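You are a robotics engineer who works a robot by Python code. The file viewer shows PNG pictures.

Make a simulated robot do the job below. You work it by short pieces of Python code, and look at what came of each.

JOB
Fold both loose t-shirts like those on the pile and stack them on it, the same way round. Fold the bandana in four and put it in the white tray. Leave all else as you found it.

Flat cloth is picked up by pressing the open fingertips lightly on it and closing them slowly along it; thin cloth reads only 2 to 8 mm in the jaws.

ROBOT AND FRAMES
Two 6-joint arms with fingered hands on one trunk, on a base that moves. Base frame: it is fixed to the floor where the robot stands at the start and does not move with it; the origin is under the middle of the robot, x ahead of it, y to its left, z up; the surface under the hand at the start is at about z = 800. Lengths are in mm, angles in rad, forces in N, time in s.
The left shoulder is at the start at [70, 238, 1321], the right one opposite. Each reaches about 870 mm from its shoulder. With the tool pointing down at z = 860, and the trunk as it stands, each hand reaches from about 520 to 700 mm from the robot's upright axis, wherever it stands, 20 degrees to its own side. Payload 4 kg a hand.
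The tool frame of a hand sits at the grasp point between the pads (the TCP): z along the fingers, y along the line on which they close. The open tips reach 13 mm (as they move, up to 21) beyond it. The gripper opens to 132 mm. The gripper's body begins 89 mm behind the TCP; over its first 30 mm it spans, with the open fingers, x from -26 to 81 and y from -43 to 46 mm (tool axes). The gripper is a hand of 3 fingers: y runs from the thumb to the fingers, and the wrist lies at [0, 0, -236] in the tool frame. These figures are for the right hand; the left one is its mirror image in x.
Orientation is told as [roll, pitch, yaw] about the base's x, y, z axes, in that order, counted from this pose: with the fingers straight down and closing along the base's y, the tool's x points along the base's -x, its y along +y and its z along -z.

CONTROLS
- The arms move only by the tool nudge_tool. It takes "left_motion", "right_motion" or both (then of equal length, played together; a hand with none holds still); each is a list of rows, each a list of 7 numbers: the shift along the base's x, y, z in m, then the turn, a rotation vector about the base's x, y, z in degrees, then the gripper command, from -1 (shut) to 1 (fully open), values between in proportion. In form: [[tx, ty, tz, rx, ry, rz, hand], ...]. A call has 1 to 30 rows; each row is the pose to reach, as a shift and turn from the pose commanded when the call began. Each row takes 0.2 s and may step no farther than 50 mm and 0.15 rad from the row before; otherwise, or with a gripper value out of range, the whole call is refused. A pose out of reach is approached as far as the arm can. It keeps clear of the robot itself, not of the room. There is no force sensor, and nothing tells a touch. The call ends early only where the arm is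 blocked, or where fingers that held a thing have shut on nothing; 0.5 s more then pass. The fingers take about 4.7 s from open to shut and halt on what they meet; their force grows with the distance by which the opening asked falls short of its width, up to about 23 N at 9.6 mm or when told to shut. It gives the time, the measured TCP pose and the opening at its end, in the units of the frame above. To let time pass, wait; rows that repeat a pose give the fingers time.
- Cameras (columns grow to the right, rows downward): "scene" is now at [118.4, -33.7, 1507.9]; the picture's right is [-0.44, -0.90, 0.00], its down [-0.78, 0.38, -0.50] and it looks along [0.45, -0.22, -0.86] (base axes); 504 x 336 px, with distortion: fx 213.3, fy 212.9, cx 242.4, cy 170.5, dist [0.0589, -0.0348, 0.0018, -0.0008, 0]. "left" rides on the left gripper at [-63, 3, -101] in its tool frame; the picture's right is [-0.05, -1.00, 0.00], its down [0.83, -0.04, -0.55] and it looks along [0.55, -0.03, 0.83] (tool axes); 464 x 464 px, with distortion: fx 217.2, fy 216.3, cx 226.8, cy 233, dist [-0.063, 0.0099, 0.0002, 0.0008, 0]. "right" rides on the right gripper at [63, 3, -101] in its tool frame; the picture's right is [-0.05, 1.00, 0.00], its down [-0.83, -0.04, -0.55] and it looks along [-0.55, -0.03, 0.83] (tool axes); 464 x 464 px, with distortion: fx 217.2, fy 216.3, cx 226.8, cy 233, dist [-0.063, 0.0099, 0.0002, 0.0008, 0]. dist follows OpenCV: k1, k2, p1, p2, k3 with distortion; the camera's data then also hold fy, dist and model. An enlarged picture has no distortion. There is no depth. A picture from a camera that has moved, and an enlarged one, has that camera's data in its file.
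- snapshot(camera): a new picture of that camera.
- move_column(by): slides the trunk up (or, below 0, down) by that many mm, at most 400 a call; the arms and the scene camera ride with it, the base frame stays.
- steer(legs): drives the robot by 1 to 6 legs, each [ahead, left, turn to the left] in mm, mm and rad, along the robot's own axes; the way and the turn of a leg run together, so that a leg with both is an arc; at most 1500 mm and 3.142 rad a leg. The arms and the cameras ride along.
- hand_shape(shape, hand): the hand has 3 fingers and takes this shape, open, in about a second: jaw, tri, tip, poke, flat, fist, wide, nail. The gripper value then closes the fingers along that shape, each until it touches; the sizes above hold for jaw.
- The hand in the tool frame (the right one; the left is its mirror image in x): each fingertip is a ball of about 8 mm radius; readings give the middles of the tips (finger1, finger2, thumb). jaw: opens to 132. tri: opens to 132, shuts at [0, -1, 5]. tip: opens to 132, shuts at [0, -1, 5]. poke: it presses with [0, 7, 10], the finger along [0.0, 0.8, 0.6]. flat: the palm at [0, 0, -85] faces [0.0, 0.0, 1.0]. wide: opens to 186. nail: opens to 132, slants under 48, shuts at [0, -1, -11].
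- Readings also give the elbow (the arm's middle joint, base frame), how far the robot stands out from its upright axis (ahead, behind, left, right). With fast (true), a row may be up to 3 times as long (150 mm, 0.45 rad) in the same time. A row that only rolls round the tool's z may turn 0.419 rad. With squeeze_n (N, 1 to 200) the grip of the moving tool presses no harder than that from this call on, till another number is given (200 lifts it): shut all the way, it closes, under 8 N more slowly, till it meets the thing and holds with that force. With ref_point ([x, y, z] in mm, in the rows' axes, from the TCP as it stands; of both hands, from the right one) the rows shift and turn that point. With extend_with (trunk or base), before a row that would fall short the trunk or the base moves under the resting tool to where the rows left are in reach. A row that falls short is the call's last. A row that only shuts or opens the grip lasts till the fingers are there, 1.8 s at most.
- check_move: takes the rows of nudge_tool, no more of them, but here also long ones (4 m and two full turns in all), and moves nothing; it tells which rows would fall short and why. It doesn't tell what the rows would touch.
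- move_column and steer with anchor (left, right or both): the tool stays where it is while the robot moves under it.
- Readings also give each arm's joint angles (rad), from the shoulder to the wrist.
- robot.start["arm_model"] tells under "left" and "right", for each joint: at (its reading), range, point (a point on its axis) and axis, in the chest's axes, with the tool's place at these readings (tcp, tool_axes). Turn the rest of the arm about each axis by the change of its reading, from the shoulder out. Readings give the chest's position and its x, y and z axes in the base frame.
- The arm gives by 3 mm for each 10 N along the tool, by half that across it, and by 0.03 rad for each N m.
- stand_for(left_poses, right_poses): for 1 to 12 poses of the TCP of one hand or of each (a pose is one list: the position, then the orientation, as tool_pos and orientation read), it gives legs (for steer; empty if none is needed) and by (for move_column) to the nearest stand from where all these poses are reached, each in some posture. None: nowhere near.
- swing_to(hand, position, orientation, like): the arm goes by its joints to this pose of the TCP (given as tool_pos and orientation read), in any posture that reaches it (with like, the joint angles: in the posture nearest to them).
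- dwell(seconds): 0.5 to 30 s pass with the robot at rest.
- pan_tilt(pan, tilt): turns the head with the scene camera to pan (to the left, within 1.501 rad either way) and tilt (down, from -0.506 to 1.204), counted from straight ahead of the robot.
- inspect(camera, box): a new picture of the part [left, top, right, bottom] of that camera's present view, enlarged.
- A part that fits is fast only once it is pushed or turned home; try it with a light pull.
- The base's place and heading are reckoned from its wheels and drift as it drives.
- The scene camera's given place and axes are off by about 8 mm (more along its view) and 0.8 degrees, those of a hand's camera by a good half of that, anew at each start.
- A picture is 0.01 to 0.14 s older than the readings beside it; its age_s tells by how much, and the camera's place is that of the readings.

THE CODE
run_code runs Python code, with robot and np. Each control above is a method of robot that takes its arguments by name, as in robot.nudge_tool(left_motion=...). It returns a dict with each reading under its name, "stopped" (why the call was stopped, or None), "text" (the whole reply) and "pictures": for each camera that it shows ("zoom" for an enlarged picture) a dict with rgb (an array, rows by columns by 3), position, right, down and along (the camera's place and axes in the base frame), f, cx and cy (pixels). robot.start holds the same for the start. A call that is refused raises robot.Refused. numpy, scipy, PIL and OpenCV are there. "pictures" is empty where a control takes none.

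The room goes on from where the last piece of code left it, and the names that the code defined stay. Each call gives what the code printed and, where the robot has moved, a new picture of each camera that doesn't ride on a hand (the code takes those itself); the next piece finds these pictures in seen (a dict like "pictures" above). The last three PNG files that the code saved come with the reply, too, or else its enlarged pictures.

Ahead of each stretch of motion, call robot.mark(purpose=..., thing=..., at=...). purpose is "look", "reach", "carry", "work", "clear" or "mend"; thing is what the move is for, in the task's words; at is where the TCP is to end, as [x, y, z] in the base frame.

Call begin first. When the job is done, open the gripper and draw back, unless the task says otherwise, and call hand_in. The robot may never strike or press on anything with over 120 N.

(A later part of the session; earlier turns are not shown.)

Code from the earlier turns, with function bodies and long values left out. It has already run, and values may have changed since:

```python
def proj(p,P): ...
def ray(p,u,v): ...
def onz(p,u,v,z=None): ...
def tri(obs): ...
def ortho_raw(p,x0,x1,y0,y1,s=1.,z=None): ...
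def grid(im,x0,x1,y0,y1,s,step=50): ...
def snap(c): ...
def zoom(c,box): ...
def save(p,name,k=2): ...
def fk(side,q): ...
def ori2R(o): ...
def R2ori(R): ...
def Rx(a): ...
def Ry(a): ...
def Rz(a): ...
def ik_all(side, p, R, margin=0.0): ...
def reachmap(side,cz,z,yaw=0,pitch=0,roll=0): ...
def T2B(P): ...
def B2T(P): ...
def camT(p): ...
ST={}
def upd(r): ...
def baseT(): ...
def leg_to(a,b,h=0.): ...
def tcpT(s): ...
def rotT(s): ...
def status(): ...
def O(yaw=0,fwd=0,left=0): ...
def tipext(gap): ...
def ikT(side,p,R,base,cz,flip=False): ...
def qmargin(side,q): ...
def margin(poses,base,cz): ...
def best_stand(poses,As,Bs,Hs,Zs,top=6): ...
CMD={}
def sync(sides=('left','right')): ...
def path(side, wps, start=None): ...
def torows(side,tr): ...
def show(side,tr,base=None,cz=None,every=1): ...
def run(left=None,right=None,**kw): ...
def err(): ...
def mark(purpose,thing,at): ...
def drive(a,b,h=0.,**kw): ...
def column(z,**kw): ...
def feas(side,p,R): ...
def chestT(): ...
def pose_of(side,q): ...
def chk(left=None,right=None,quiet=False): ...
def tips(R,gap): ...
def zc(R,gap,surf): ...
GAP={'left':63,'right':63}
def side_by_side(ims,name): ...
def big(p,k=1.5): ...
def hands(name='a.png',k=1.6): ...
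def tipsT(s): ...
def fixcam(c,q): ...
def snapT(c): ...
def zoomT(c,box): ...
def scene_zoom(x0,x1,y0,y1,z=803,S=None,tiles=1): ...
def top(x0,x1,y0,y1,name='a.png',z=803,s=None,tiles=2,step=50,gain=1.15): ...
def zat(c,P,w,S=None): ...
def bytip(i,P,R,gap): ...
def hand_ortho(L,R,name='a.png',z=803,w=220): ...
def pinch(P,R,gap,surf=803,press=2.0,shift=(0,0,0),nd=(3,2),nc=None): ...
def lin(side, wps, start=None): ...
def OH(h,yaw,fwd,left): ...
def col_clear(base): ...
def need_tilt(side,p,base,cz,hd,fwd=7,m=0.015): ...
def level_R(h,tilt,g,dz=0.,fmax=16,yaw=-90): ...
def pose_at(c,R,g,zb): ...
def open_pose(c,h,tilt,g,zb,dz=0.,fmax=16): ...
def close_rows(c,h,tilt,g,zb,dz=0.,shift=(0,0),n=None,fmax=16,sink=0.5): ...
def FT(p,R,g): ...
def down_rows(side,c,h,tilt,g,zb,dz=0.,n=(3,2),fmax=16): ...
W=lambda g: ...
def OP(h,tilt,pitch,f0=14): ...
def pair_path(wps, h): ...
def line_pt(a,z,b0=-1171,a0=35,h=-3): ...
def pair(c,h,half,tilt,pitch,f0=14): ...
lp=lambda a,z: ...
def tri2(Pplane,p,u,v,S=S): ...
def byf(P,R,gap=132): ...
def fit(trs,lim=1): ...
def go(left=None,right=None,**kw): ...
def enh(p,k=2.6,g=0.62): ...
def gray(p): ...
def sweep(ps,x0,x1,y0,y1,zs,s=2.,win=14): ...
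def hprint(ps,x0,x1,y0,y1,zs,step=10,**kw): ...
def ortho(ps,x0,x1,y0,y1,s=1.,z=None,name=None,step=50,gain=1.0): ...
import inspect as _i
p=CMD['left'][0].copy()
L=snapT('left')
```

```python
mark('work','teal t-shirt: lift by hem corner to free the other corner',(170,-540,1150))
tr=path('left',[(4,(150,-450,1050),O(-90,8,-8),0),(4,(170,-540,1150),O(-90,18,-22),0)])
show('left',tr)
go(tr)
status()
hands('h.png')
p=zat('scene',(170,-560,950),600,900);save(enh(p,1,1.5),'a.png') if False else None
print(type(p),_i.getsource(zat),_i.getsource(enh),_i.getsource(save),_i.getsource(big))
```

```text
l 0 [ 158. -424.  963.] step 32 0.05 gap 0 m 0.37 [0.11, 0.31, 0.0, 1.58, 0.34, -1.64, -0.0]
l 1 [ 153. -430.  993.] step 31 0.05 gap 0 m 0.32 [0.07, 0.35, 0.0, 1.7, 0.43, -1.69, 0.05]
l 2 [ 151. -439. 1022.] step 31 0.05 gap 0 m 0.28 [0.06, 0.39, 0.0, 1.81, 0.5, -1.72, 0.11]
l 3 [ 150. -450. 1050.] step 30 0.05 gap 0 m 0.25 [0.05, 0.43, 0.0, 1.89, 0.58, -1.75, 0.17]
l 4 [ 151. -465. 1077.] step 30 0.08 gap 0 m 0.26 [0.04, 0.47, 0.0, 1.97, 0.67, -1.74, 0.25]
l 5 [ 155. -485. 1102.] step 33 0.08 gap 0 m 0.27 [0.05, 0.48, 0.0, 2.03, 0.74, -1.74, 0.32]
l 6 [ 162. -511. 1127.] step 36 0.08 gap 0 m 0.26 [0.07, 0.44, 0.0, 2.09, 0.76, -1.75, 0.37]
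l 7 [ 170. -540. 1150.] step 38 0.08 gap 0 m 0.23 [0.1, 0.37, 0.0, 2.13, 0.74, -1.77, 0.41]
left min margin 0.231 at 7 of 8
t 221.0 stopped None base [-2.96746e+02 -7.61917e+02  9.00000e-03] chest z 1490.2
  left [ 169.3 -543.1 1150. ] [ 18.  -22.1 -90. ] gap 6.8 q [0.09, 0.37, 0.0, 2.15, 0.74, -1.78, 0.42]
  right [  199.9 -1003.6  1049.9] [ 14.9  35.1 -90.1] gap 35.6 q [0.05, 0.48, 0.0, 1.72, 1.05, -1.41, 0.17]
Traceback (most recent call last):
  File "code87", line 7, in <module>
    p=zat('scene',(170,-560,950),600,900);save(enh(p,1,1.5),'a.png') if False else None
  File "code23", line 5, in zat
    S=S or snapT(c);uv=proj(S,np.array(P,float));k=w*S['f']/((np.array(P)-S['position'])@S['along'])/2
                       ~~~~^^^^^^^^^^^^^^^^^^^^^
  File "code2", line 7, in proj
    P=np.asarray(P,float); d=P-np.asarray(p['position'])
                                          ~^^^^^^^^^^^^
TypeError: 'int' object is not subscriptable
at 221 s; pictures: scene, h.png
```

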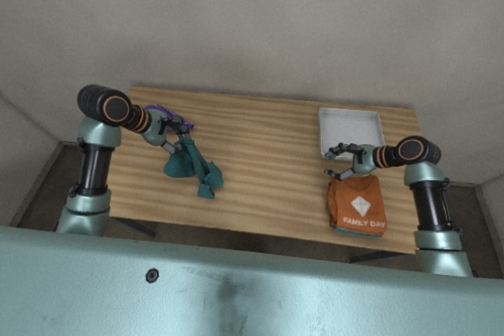

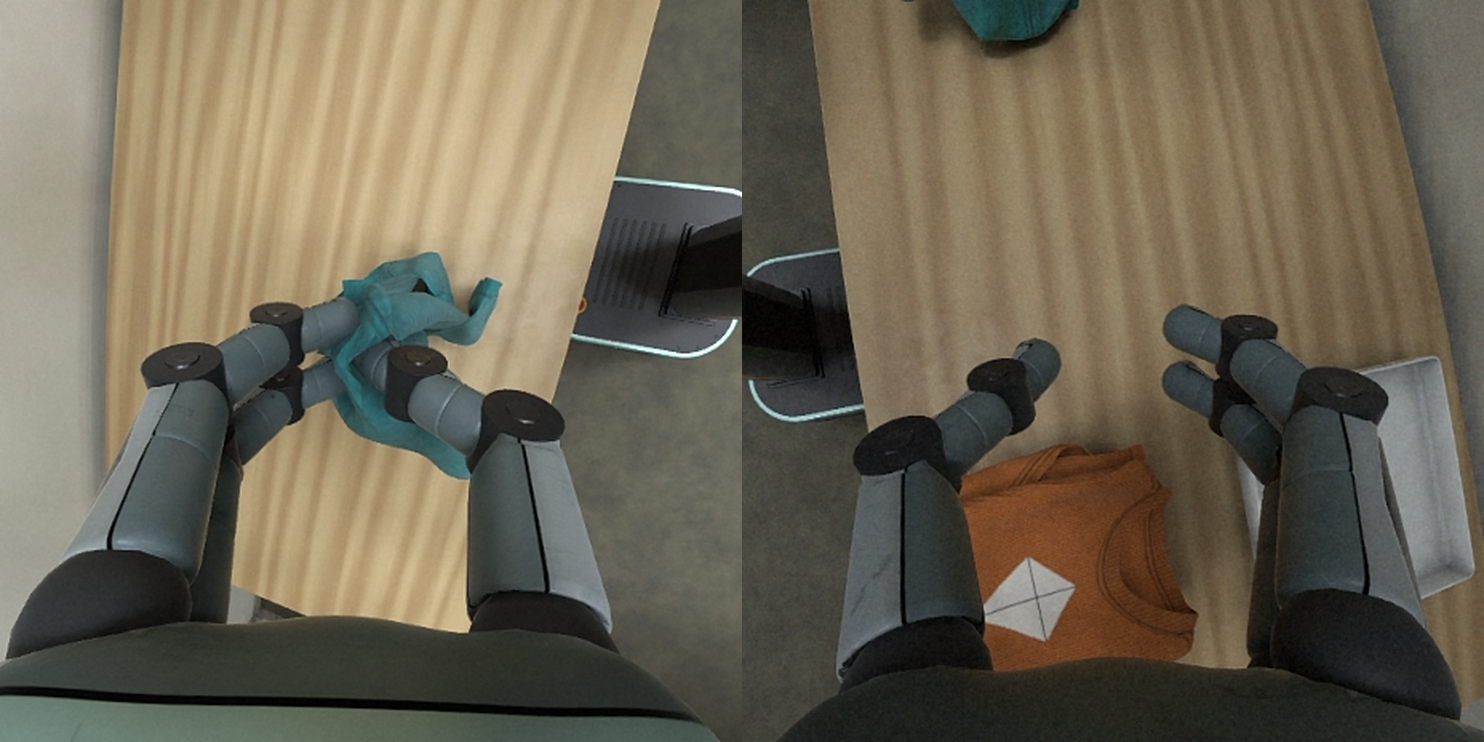

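```python
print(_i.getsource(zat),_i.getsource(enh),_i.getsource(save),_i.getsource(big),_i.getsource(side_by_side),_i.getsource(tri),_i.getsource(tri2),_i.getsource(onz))
ps=zat('scene',(170,-560,950),520)
pl=zat('left',(150,-560,900),420)
print(ps['rgb'].shape,pl['rgb'].shape)
from PIL import Image
Image.fromarray(np.clip(ps['rgb']*1.5,0,255).astype(np.uint8)).save('a.png')
Image.fromarray(np.clip(pl['rgb']*1.2,0,255).astype(np.uint8)).save('b.png')
```

```text
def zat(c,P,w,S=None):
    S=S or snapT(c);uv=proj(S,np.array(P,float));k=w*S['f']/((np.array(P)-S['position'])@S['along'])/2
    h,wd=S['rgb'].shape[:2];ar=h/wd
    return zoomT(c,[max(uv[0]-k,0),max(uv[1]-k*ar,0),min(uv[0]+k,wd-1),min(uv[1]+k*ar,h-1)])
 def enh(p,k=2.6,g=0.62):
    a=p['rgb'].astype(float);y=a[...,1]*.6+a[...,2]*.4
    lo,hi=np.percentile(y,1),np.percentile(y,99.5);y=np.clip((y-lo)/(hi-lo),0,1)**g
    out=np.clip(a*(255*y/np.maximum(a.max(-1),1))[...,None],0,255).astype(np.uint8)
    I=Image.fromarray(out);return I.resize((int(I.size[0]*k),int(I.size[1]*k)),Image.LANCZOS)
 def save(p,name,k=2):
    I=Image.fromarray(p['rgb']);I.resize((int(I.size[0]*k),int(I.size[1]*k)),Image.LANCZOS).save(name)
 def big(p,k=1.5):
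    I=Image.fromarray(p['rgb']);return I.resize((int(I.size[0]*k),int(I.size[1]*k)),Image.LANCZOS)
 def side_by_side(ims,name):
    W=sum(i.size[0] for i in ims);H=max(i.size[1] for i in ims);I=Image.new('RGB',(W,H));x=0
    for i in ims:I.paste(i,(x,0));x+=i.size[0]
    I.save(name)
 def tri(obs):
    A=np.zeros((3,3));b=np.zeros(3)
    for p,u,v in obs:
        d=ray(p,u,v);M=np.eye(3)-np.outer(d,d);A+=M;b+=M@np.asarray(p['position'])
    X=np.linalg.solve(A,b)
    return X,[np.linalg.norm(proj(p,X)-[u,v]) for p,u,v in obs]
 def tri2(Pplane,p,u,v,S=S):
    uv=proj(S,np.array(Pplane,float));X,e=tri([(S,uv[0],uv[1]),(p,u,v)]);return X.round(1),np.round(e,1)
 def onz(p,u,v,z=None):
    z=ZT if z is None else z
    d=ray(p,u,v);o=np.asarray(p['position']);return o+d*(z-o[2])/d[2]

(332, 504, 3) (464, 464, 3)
at 223 s; pictures: a.png, b.png
```

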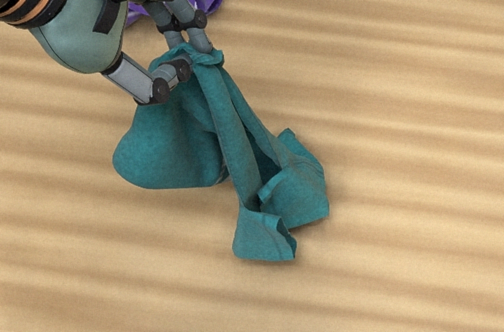

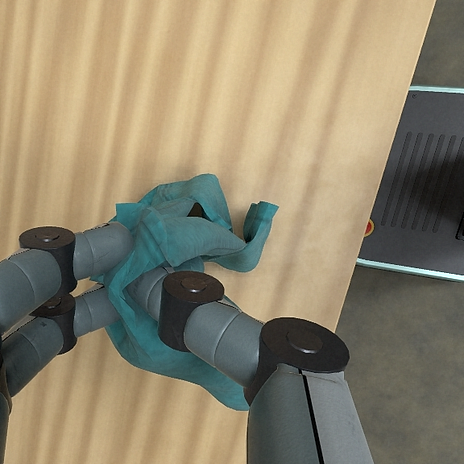

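```python
ps=zat('scene',(150,-540,950),330)
enh(ps,2.6).save('a.png')
pl=snapT('left');pz=zoomT('left',[190,140,340,320]);enh(pz,2.2).save('b.png')
pr=snapT('right');pz=zoomT('right',[80,0,260,80]);enh(pz,2.4).save('c.png')
```

```text
at 223 s; pictures: a.png, b.png, c.png
```

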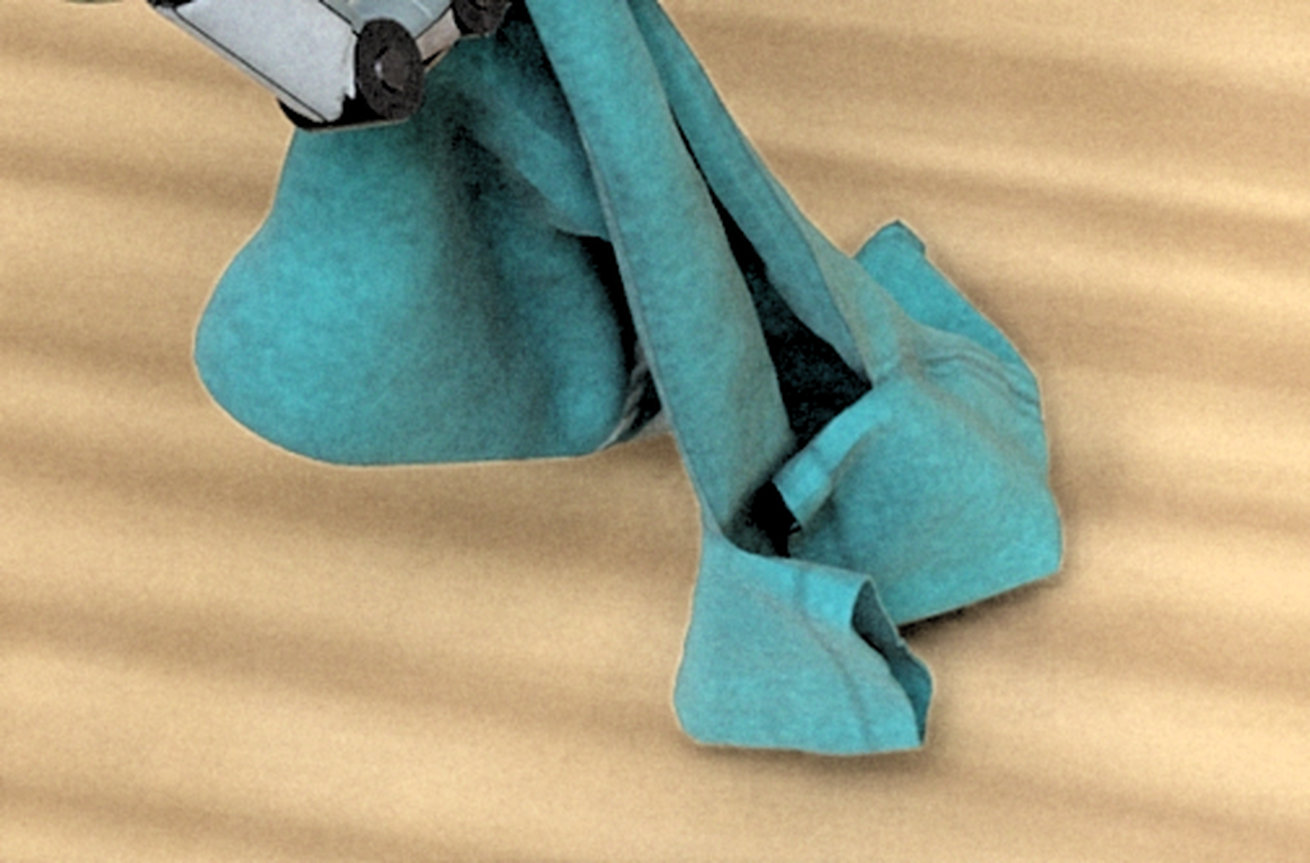

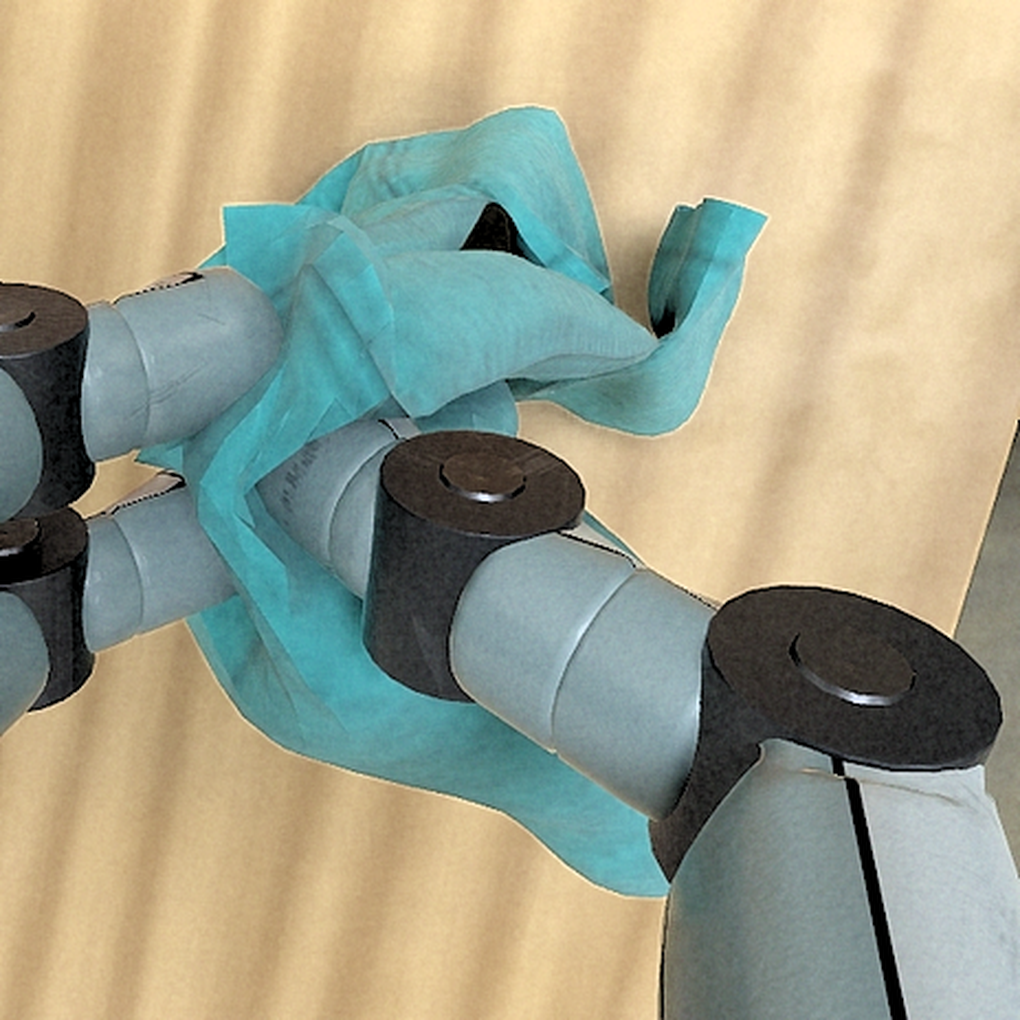

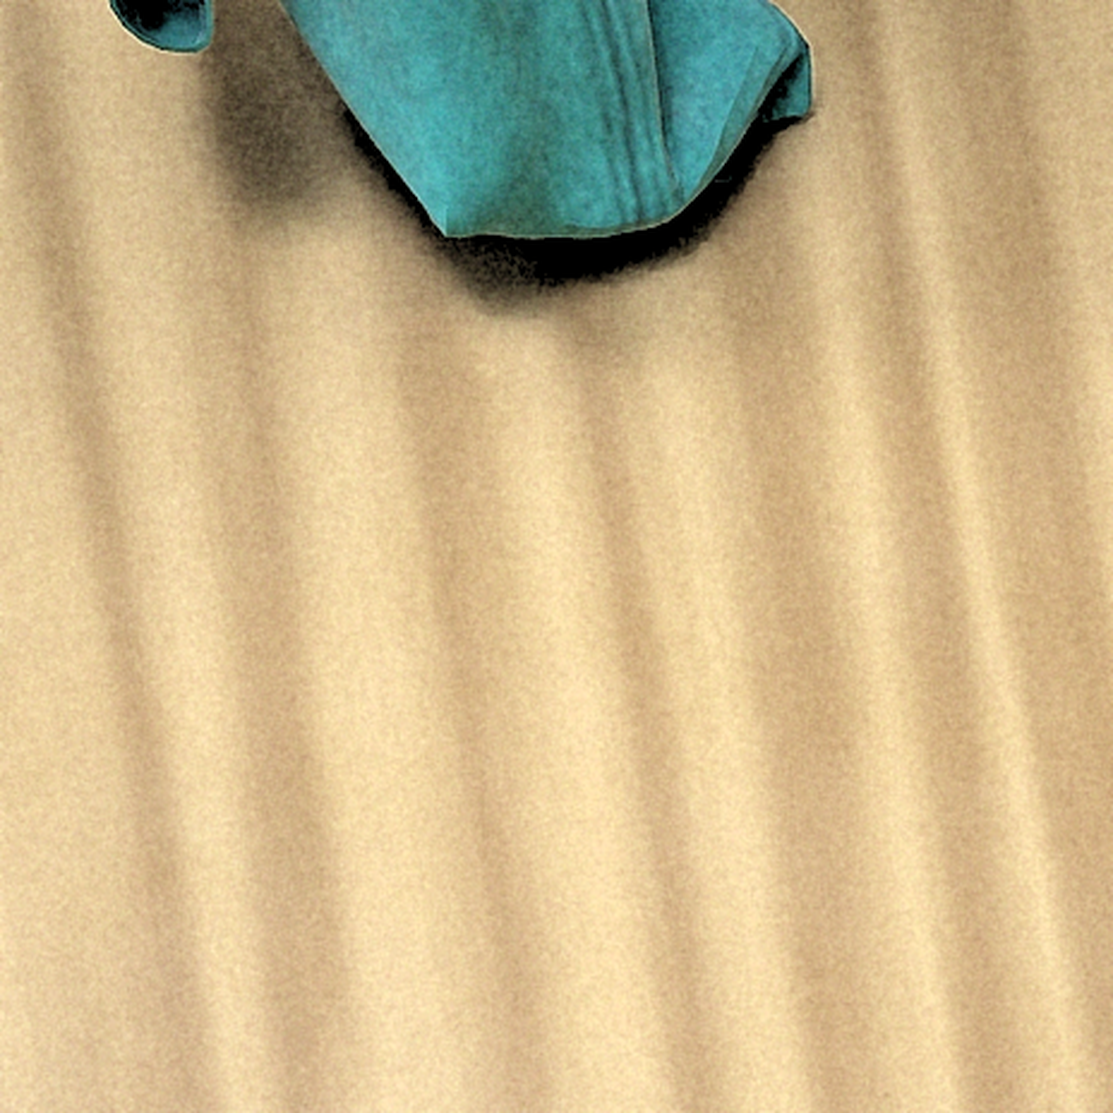

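```python
m=robot.start['arm_model']['left']
print(np.round(m['range'],2)); print(np.round(robot.start['arm_model']['right']['range'],2))
b=(-297,-761,0)
for yaw in (-180,-150,-90,-45,0,30,45,60,75,90):
    for pos,f,l in (((170,-560,1150),18,-22),((100,-560,1250),45,-25),((200,-560,830),0,-8),((400,-555,830),25,-8)):
        q=ikT('left',pos,O(yaw,f,l),b,1490)
        print(yaw,pos,None if q is None else (q.round(2).tolist(),round(qmargin('left',q),2)))
```

```text
[[-1.15  2.97]
 [-0.4   2.57]
 [ 0.    0.  ]
 [ 0.03  2.51]
 [-2.86  2.86]
 [-2.01  2.01]
 [-3.    3.  ]]
[[-1.15  2.97]
 [-0.4   2.57]
 [ 0.    0.  ]
 [ 0.03  2.51]
 [-2.86  2.86]
 [-2.01  2.01]
 [-3.    3.  ]]
-180 (170, -560, 1150) ([0.11, 0.28, 0.0, 2.15, 0.66, -1.82, -1.18], np.float64(0.19))
-180 (100, -560, 1250) ([-0.36, 0.9, 0.0, 2.73, 0.52, -1.19, -0.49], np.float64(-0.13))
-180 (200, -560, 830) ([0.38, -0.01, 0.0, 0.83, 0.14, -1.21, -1.62], np.float64(0.16))
-180 (400, -555, 830) None
-150 (170, -560, 1150) ([0.11, 0.28, 0.0, 2.15, 0.66, -1.82, -0.66], np.float64(0.19))
-150 (100, -560, 1250) ([-0.36, 0.9, 0.0, 2.73, 0.52, -1.19, 0.03], np.float64(-0.13))
-150 (200, -560, 830) ([0.38, -0.01, 0.0, 0.83, 0.14, -1.21, -1.09], np.float64(0.16))
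-150 (400, -555, 830) None
-90 (170, -560, 1150) ([0.11, 0.28, 0.0, 2.15, 0.66, -1.82, 0.39], np.float64(0.19))
-90 (100, -560, 1250) ([-0.36, 0.9, 0.0, 2.73, 0.52, -1.19, 1.08], np.float64(-0.13))
-90 (200, -560, 830) ([0.38, -0.01, 0.0, 0.83, 0.14, -1.21, -0.05], np.float64(0.16))
-90 (400, -555, 830) None
-45 (170, -560, 1150) ([0.11, 0.28, 0.0, 2.15, 0.66, -1.82, 1.17], np.float64(0.19))
-45 (100, -560, 1250) ([-0.36, 0.9, 0.0, 2.73, 0.52, -1.19, 1.86], np.float64(-0.13))
-45 (200, -560, 830) ([0.38, -0.01, 0.0, 0.83, 0.14, -1.21, 0.74], np.float64(0.16))
-45 (400, -555, 830) None
0 (170, -560, 1150) ([0.11, 0.28, 0.0, 2.15, 0.66, -1.82, 1.96], np.float64(0.19))
0 (100, -560, 1250) ([-0.36, 0.9, 0.0, 2.73, 0.52, -1.19, 2.65], np.float64(-0.13))
0 (200, -560, 830) ([0.38, -0.01, 0.0, 0.83, 0.14, -1.21, 1.52], np.float64(0.16))
0 (400, -555, 830) None
30 (170, -560, 1150) ([0.11, 0.28, 0.0, 2.15, 0.66, -1.82, 2.48], np.float64(0.19))
30 (100, -560, 1250) ([-0.36, 0.9, 0.0, 2.73, 0.52, -1.19, -3.11], np.float64(-0.13))
30 (200, -560, 830) ([0.38, -0.01, 0.0, 0.83, 0.14, -1.21, 2.05], np.float64(0.16))
30 (400, -555, 830) None
45 (170, -560, 1150) ([0.11, 0.28, 0.0, 2.15, 0.66, -1.82, 2.74], np.float64(0.19))
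45 (100, -560, 1250) ([-0.36, 0.9, 0.0, 2.73, 0.52, -1.19, -2.85], np.float64(-0.13))
45 (200, -560, 830) ([0.38, -0.01, 0.0, 0.83, 0.14, -1.21, 2.31], np.float64(0.16))
45 (400, -555, 830) None
60 (170, -560, 1150) ([0.11, 0.28, 0.0, 2.15, 0.66, -1.82, 3.01], np.float64(-0.0))
60 (100, -560, 1250) ([-0.36, 0.9, 0.0, 2.73, 0.52, -1.19, -2.59], np.float64(-0.13))
60 (200, -560, 830) ([0.38, -0.01, 0.0, 0.83, 0.14, -1.21, 2.57], np.float64(0.16))
60 (400, -555, 830) None
75 (170, -560, 1150) ([0.11, 0.28, 0.0, 2.15, 0.66, -1.82, -3.02], np.float64(-0.01))
75 (100, -560, 1250) ([-0.36, 0.9, 0.0, 2.73, 0.52, -1.19, -2.33], np.float64(-0.13))
75 (200, -560, 830) ([0.38, -0.01, 0.0, 0.83, 0.14, -1.21, 2.83], np.float64(0.16))
75 (400, -555, 830) None
90 (170, -560, 1150) ([0.11, 0.28, 0.0, 2.15, 0.66, -1.82, -2.75], np.float64(0.19))
90 (100, -560, 1250) ([-0.36, 0.9, 0.0, 2.73, 0.52, -1.19, -2.07], np.float64(-0.13))
90 (200, -560, 830) ([0.38, -0.01, 0.0, 0.83, 0.14, -1.21, 3.09], np.float64(-0.09))
90 (400, -555, 830) None
at 223 s; pictures: none, as the robot has not moved
```

```python
print(B2T(np.array([0,0,0.])), {k:v for k,v in ST.items() if 'stand' in k or 'out' in k})
print(list(ST.keys()))
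b=(-560,-720,0)
for x in (430,470,520):
  for y in (100,140):
    for z in (1200,1260):
        best=[]
        for f in (10,20,30,40):
            for l in (-25,-35,-45,-55,-65):
                q=ikT('left',(b[0]+x,b[1]+y,z),O(-240,f,l),b,1490);best.append((round(qmargin('left',q),2),f,l))
        ok=[t for t in best if t[0]>0.12];ok.sort(key=lambda t:np.hypot(t[1],t[2]))
        print(x,y,z,ok[:3])
```

```text
[-269.41799015 -201.45457697    0.        ] {'stands out': [540.0, 260.0, 420.0, 450.0], 'left hand out of reach, approached as far as the arm can': "row 10 (row 10: the arm would meet the robot's body; short by 10.0 mm and 0.052 rad)", "left joints allow a turn about the tool's z of": [3.316, -2.443], "right joints allow a turn about the tool's z of": [2.793, -3.142]}
['stopped', 'text', 'clock', 'left_tool_pos', 'left_orientation', 'left_finger_gap', 'left_shape', 'left_fingertips', 'left_joint angles', 'left_elbow', 'right_tool_pos', 'right_orientation', 'right_finger_gap', 'right_shape', 'right_fingertips', 'right_joint angles', 'right_elbow', 'trunk travel left (down, up)', 'robot x, y, heading', 'stands out', 'chest position', 'chest axes', 'head pan, tilt', 'left hand out of reach, approached as far as the arm can', "left joints allow a turn about the tool's z of", "right joints allow a turn about the tool's z of", 'stopped in leg 1']
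430 100 1200 [(np.float64(0.17), 10, -45), (np.float64(0.23), 10, -55), (np.float64(0.16), 20, -55)]
430 100 1260 [(np.float64(0.18), 10, -55), (np.float64(0.22), 10, -65), (np.float64(0.14), 20, -65)]
430 140 1200 [(np.float64(0.21), 10, -45), (np.float64(0.13), 20, -45), (np.float64(0.25), 10, -55)]
430 140 1260 [(np.float64(0.17), 10, -45), (np.float64(0.2), 10, -55), (np.float64(0.24), 10, -65)]
470 100 1200 [(np.float64(0.17), 10, -45), (np.float64(0.2), 20, -45), (np.float64(0.14), 30, -45)]
470 100 1260 [(np.float64(0.16), 20, -45), (np.float64(0.27), 10, -55), (np.float64(0.19), 20, -55)]
470 140 1200 [(np.float64(0.19), 20, -35), (np.float64(0.26), 10, -45), (np.float64(0.21), 20, -45)]
470 140 1260 [(np.float64(0.17), 10, -45), (np.float64(0.17), 20, -45), (np.float64(0.29), 10, -55)]
520 100 1200 [(np.float64(0.18), 10, -45), (np.float64(0.26), 20, -45), (np.float64(0.21), 30, -45)]
520 100 1260 [(np.float64(0.2), 20, -45), (np.float64(0.2), 30, -45), (np.float64(0.26), 10, -55)]
520 140 1200 [(np.float64(0.21), 20, -35), (np.float64(0.23), 10, -45), (np.float64(0.22), 30, -35)]
520 140 1260 [(np.float64(0.13), 10, -45), (np.float64(0.19), 30, -35), (np.float64(0.28), 20, -45)]
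at 223 s; pictures: none, as the robot has not moved
```

```python
pp=robot.start['pictures'];print(pp.keys())
side_by_side([big(pp['scene'],1.6),big(snapT('scene'),1.6)],'a.png')
import os,glob
print([ (f,round(os.path.getmtime(f))) for f in glob.glob('*.png')])
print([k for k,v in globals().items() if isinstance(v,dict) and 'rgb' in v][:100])
```

```text
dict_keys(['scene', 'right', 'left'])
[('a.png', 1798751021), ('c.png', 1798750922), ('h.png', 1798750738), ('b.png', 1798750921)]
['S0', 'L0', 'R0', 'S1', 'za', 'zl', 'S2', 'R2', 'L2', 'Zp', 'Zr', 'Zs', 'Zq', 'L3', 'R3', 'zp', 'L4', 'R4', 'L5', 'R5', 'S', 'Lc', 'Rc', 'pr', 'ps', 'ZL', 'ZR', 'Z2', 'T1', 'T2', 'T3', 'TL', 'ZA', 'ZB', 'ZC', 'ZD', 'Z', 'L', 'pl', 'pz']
at 223 s; pictures: a.png
```

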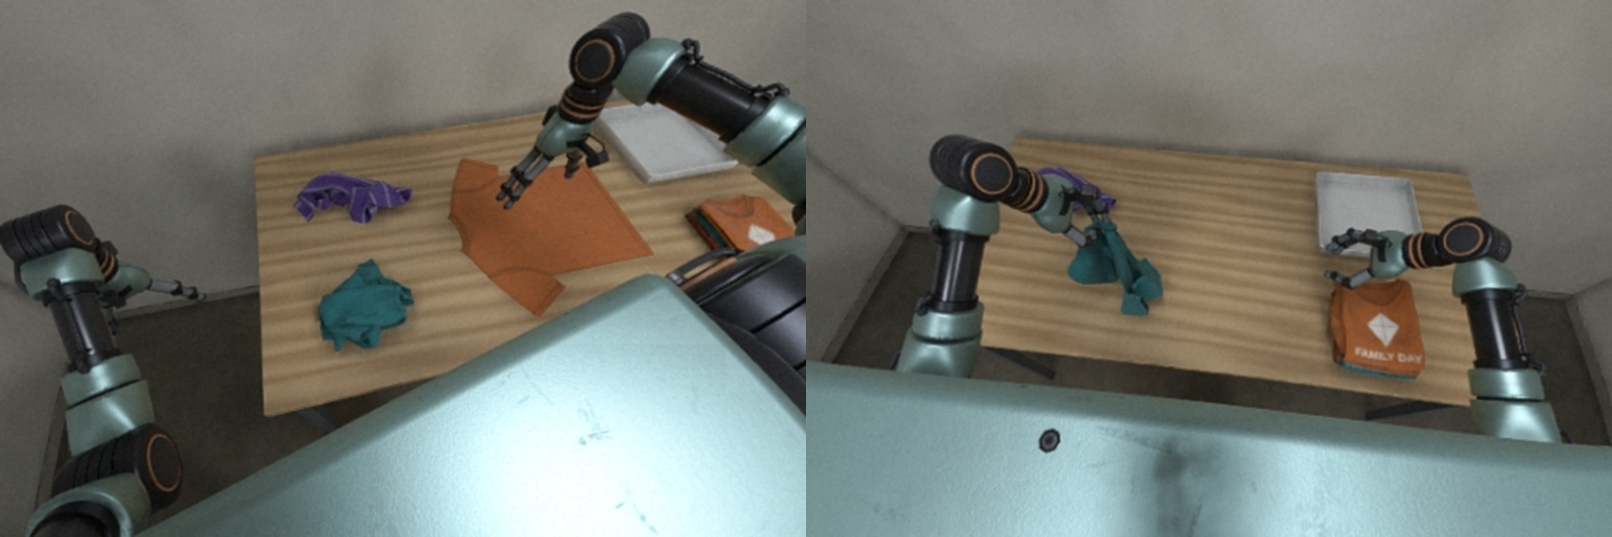

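```python
mark('work','teal t-shirt: let it hang free and turn its hem to the right hand',(-80,-590,1230))
drive(-515,-720,0);status()
b=baseT()
L=path('left',[(6,(b[0]+455,b[1]+175,1195),O(-150,14,-35),0),(8,(b[0]+440,b[1]+130,1230),O(-250,10,-47),0)])
R=path('right',[(7,(b[0]+460,b[1]-215,1010),O(-90,10,55),60),(7,(b[0]+440,b[1]-170,980),O(-90,10,76),80)])
show('left',L,every=3);show('right',R,every=3);print(chk(L,R))
```

```text
t 225.2 stopped None base [-5.18881e+02 -7.19086e+02 -1.00000e-03] chest z 1490.3
  left [ -51.  -505.2 1150.6] [ 18.1 -22.1 -90.7] gap 6.8 q [0.09, 0.37, 0.0, 2.15, 0.74, -1.78, 0.42]
  right [ -25.  -966.1 1050.7] [ 15.   35.1 -90.6] gap 35.6 q [0.05, 0.48, 0.0, 1.72, 1.05, -1.41, 0.17]
l 0 [ -53. -512. 1159.] step 11 0.17 gap 0 m 0.22 [0.1, 0.38, 0.0, 2.15, 0.79, -1.76, 0.27]
l 3 [ -60. -532. 1182.] step 10 0.17 gap 0 m 0.21 [0.12, 0.42, 0.0, 2.17, 0.94, -1.74, -0.16]
l 6 [ -66. -550. 1200.] step 8 0.21 gap 0 m 0.20 [0.14, 0.42, 0.0, 2.17, 1.05, -1.73, -0.66]
l 9 [ -72. -567. 1215.] step 8 0.21 gap 0 m 0.19 [0.13, 0.43, 0.0, 2.19, 1.13, -1.68, -1.27]
l 12 [ -77. -584. 1227.] step 7 0.21 gap 0 m 0.20 [0.16, 0.4, 0.0, 2.17, 1.2, -1.7, -1.91]
l 13 [ -79. -589. 1230.] step 6 0.21 gap 0 m 0.21 [0.17, 0.38, 0.0, 2.16, 1.21, -1.73, -2.12]
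left min margin 0.191 at 9 of 14
r 0 [ -31. -962. 1044.] step 9 0.05 gap 39 m 0.51 [0.05, 0.47, 0.0, 1.67, 1.11, -1.4, 0.12]
r 3 [ -46. -949. 1026.] step 9 0.05 gap 50 m 0.58 [0.03, 0.46, 0.0, 1.55, 1.27, -1.37, 0.01]
r 6 [ -59. -934. 1010.] step 8 0.05 gap 60 m 0.60 [0.04, 0.43, 0.0, 1.41, 1.41, -1.4, -0.12]
r 9 [ -69. -917.  996.] step 8 0.05 gap 69 m 0.55 [0.05, 0.39, 0.0, 1.27, 1.55, -1.4, -0.26]
r 12 [ -77. -896.  984.] step 8 0.05 gap 77 m 0.44 [0.08, 0.33, 0.0, 1.09, 1.66, -1.45, -0.4]
r 13 [ -79. -889.  980.] step 8 0.05 gap 80 m 0.40 [0.1, 0.31, 0.0, 1.02, 1.69, -1.47, -0.45]
right min margin 0.400 at 13 of 14
every row is in reach
True
at 225 s; pictures: scene
```

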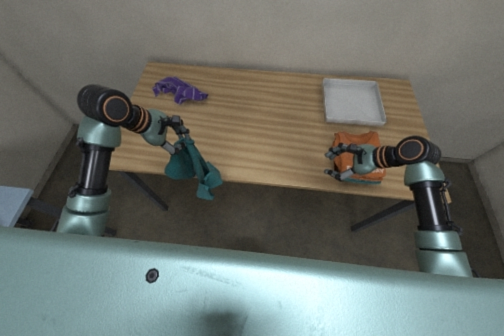

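```python
go(L,R);status()
hands('h.png')
ps=zat('scene',(-80,-600,980),560);enh(ps,2.6).save('a.png')
```

```text
t 231.1 stopped None base [-5.18784e+02 -7.19062e+02 -1.00000e-03] chest z 1490.2
  left [ -77.2 -589.8 1229.1] [ 11.9  46.9 119.6] gap 6.1 q [0.16, 0.39, 0.0, 2.18, 1.23, -1.72, -2.11]
  right [ -77.2 -889.3  979.4] [ 10.2  75.9 -90. ] gap 79.6 q [0.08, 0.32, 0.0, 1.05, 1.7, -1.46, -0.44]
at 232 s; pictures: scene, h.png, a.png
```

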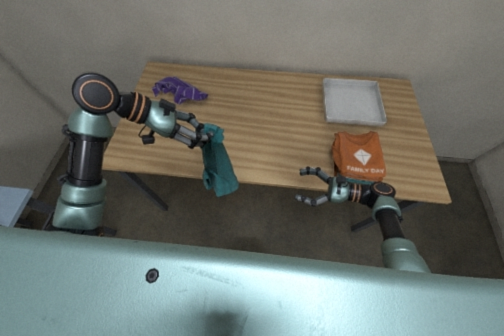

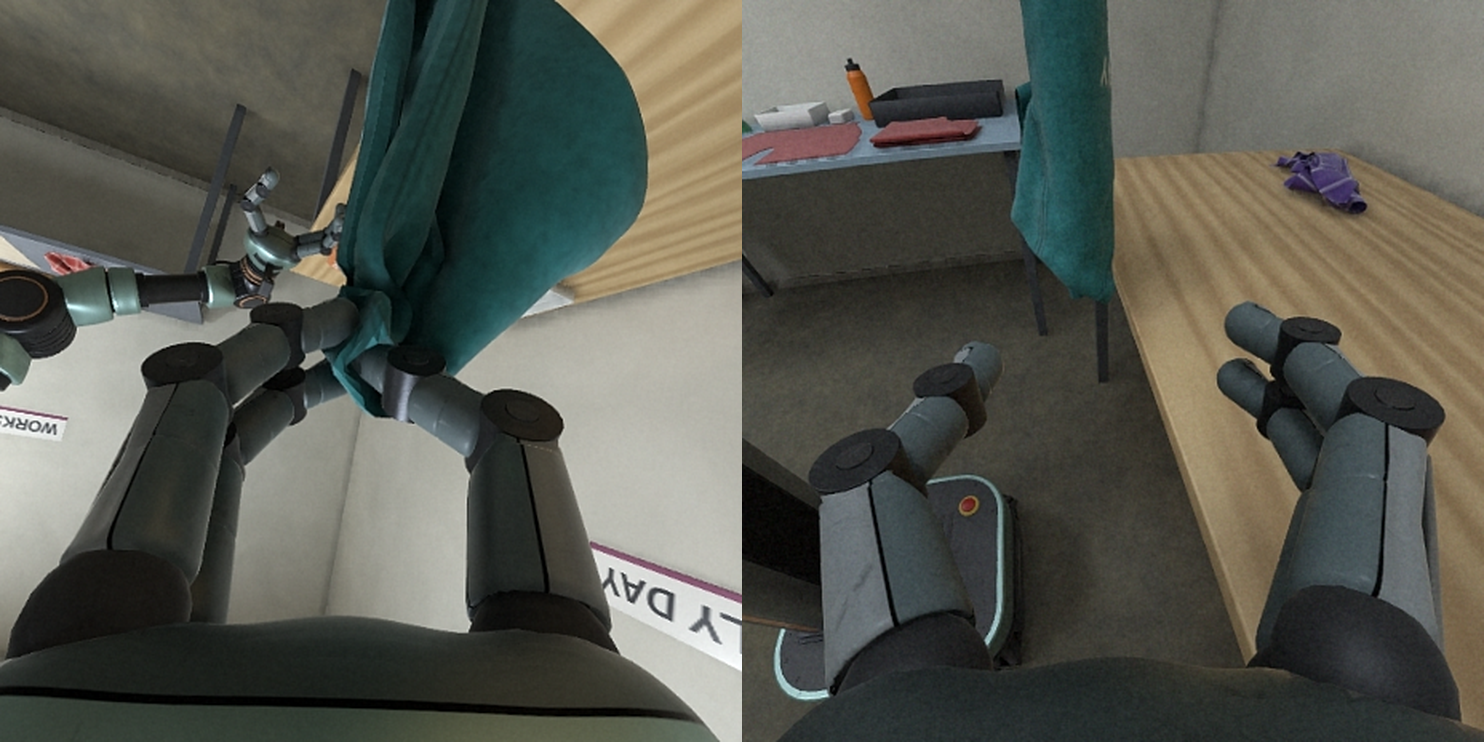

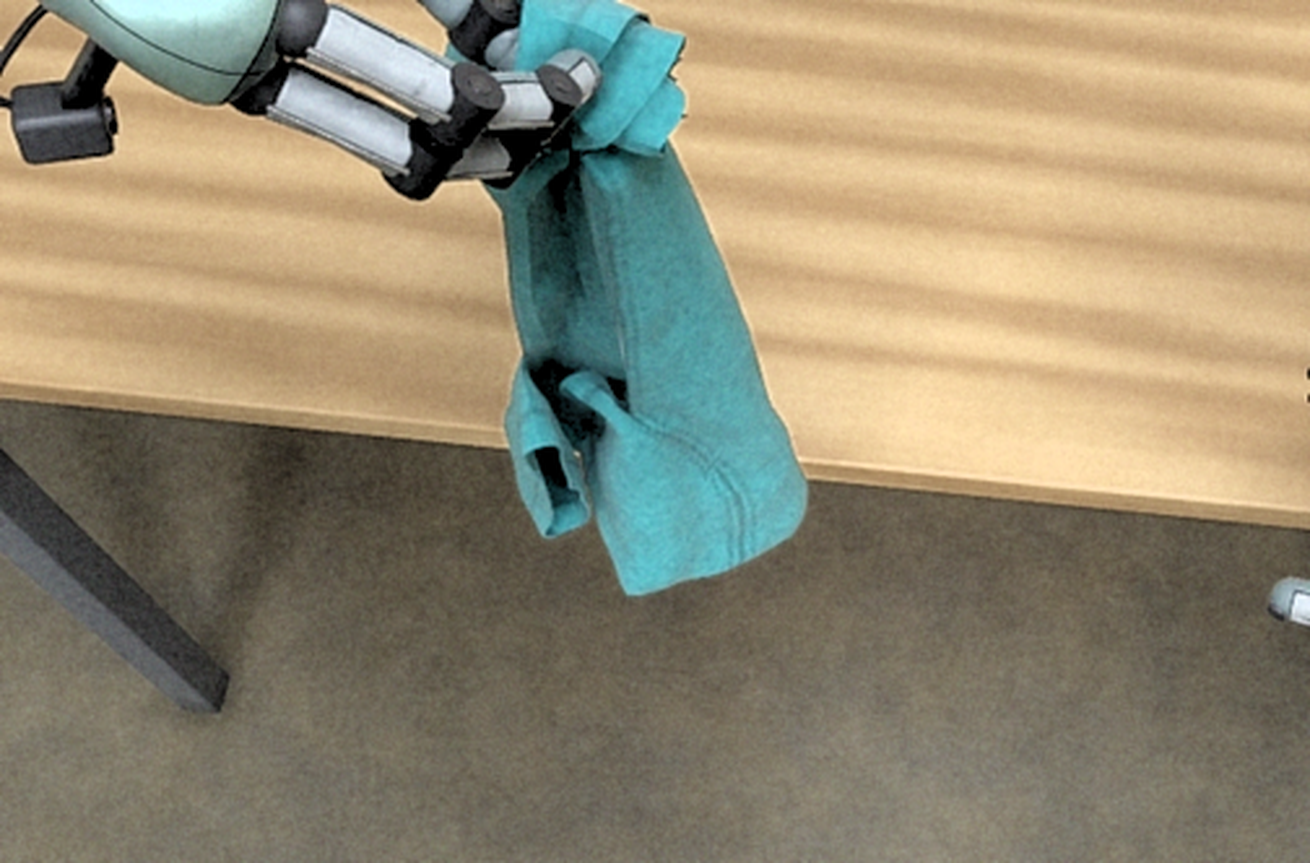

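```python
ps=zat('scene',(-80,-600,1180),260);enh(ps,2.6).save('a.png')
pz=zoomT('right',[110,0,310,200]);enh(pz,2.2).save('b.png')
pz=zoomT('left',[170,0,440,270]);enh(pz,2.2).save('c.png')
pr=snapT('right');S=snapT('scene')
print(tri([(pr,213,187),(S,222,195)]))
```

```text
(array([ -64.79550657, -588.30006649,  786.96258798]), [np.float64(5.474628973657346), np.float64(2.668458639905432)])
at 233 s; pictures: a.png, b.png, c.png
```

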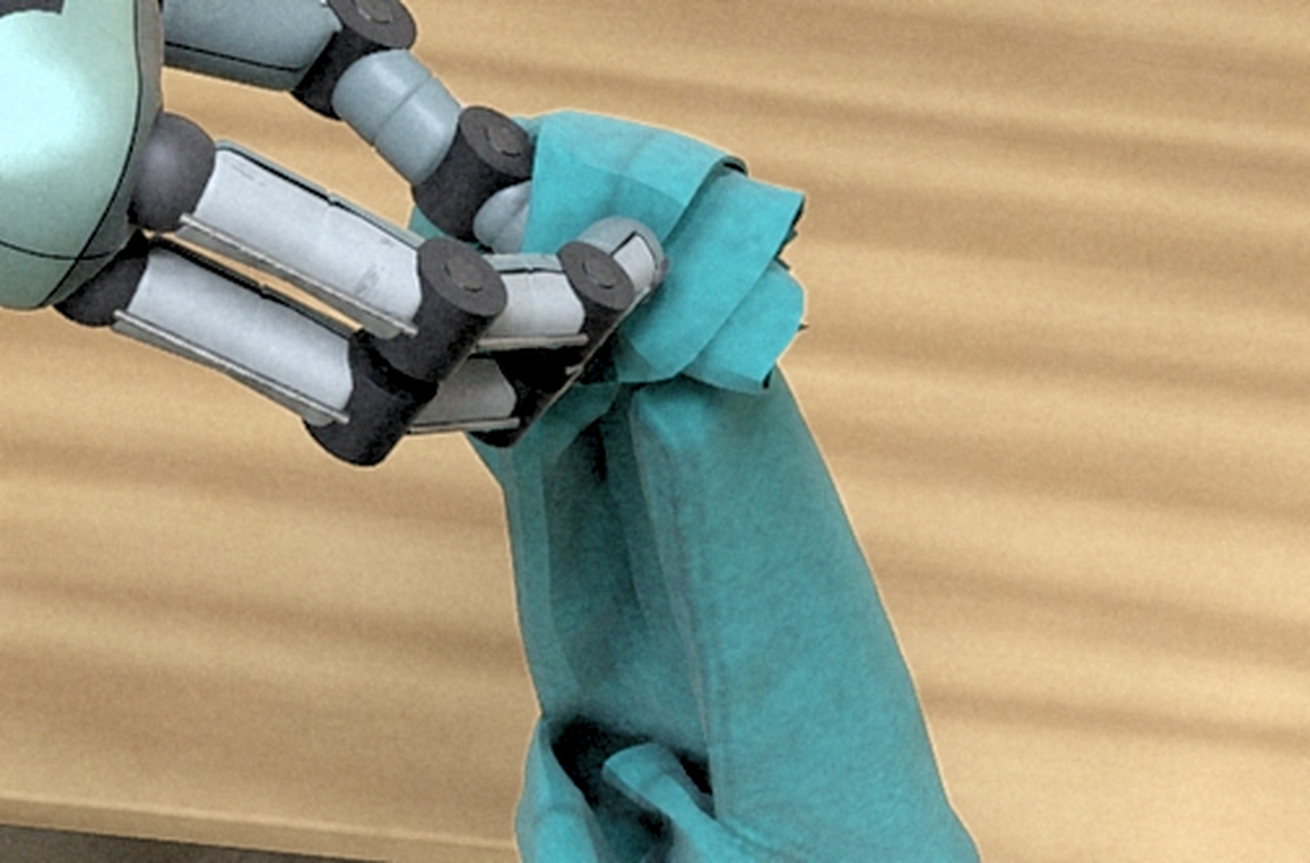

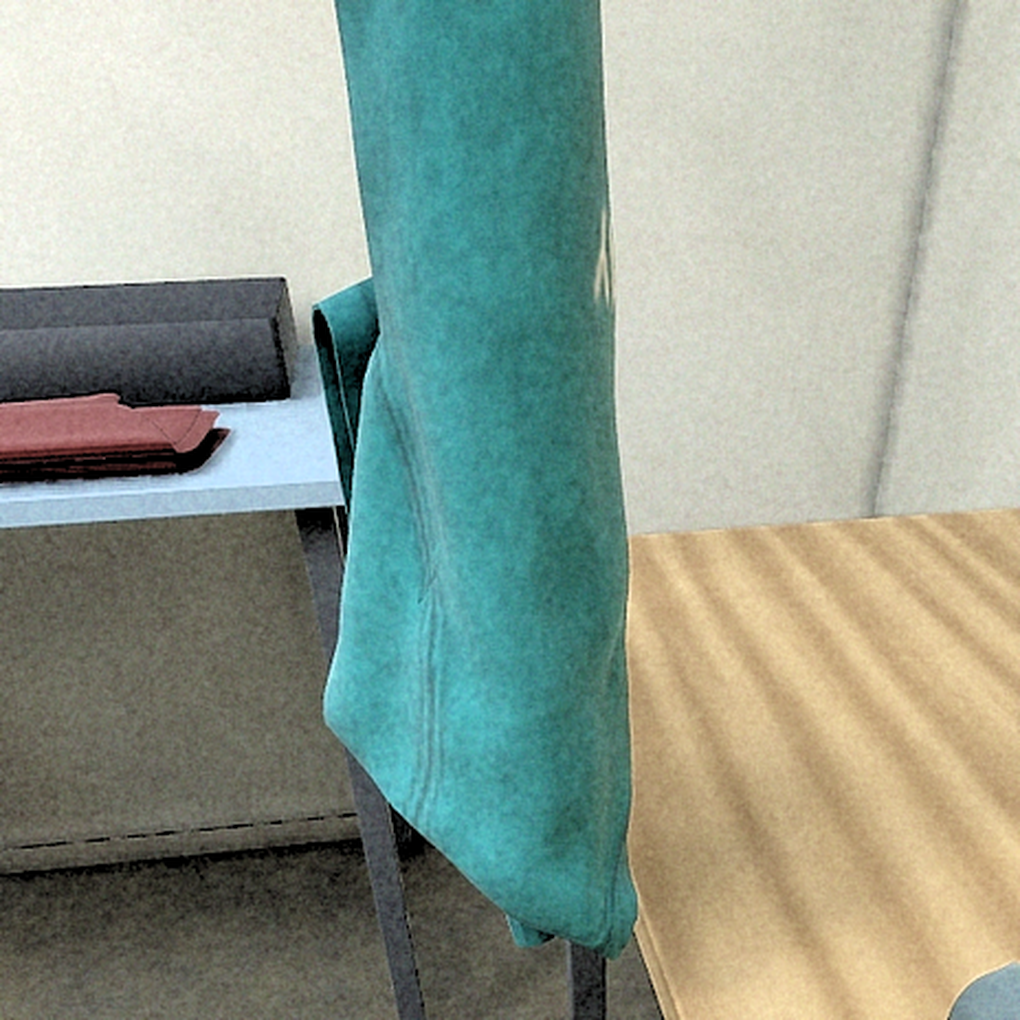

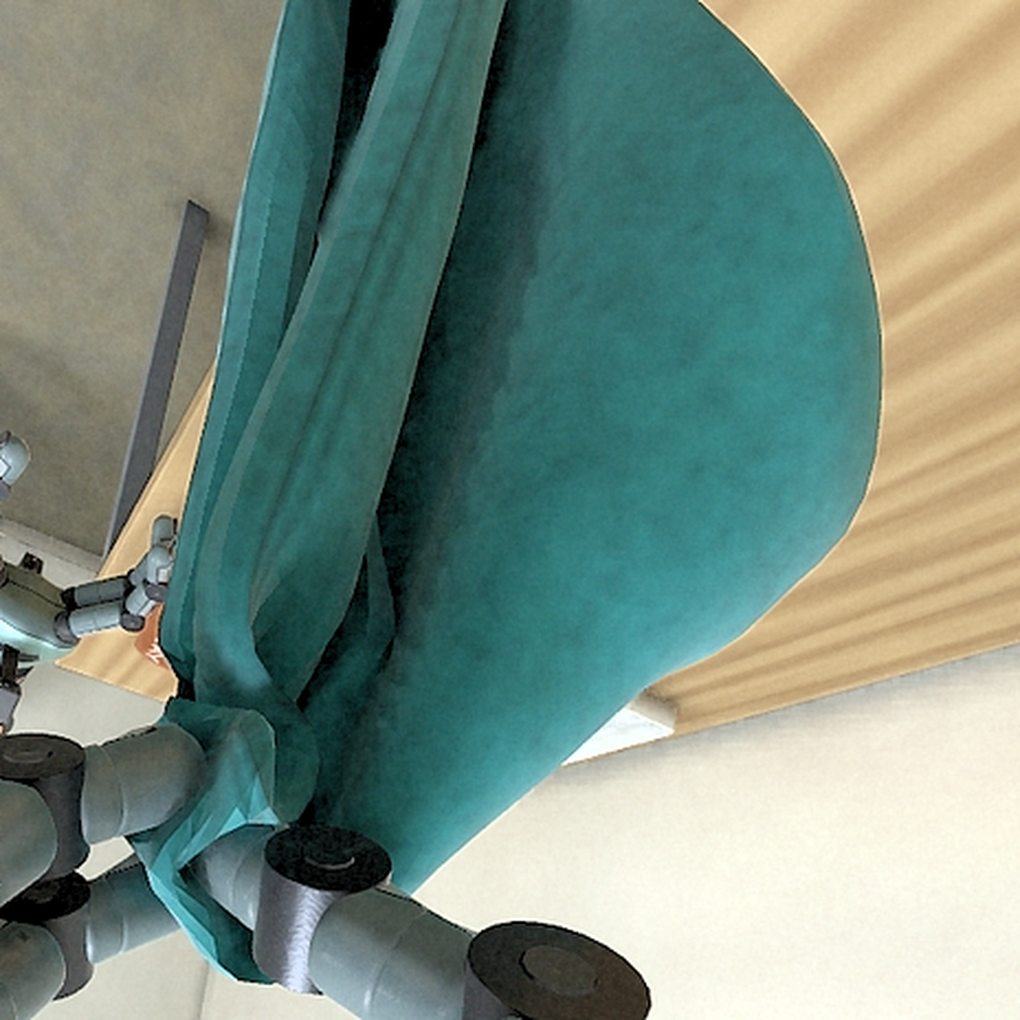

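```python
pa=zat('scene',(-75,-605,1215),130);enh(pa,2.6,0.8).save('a.png')
pb=zoomT('left',[190,140,300,280]);enh(pb,2.2).save('b.png')
pc=zat('scene',(-110,-595,900),260);enh(pc,2.6,0.8).save('c.png')
```

```text
at 233 s; pictures: a.png, b.png, c.png
```

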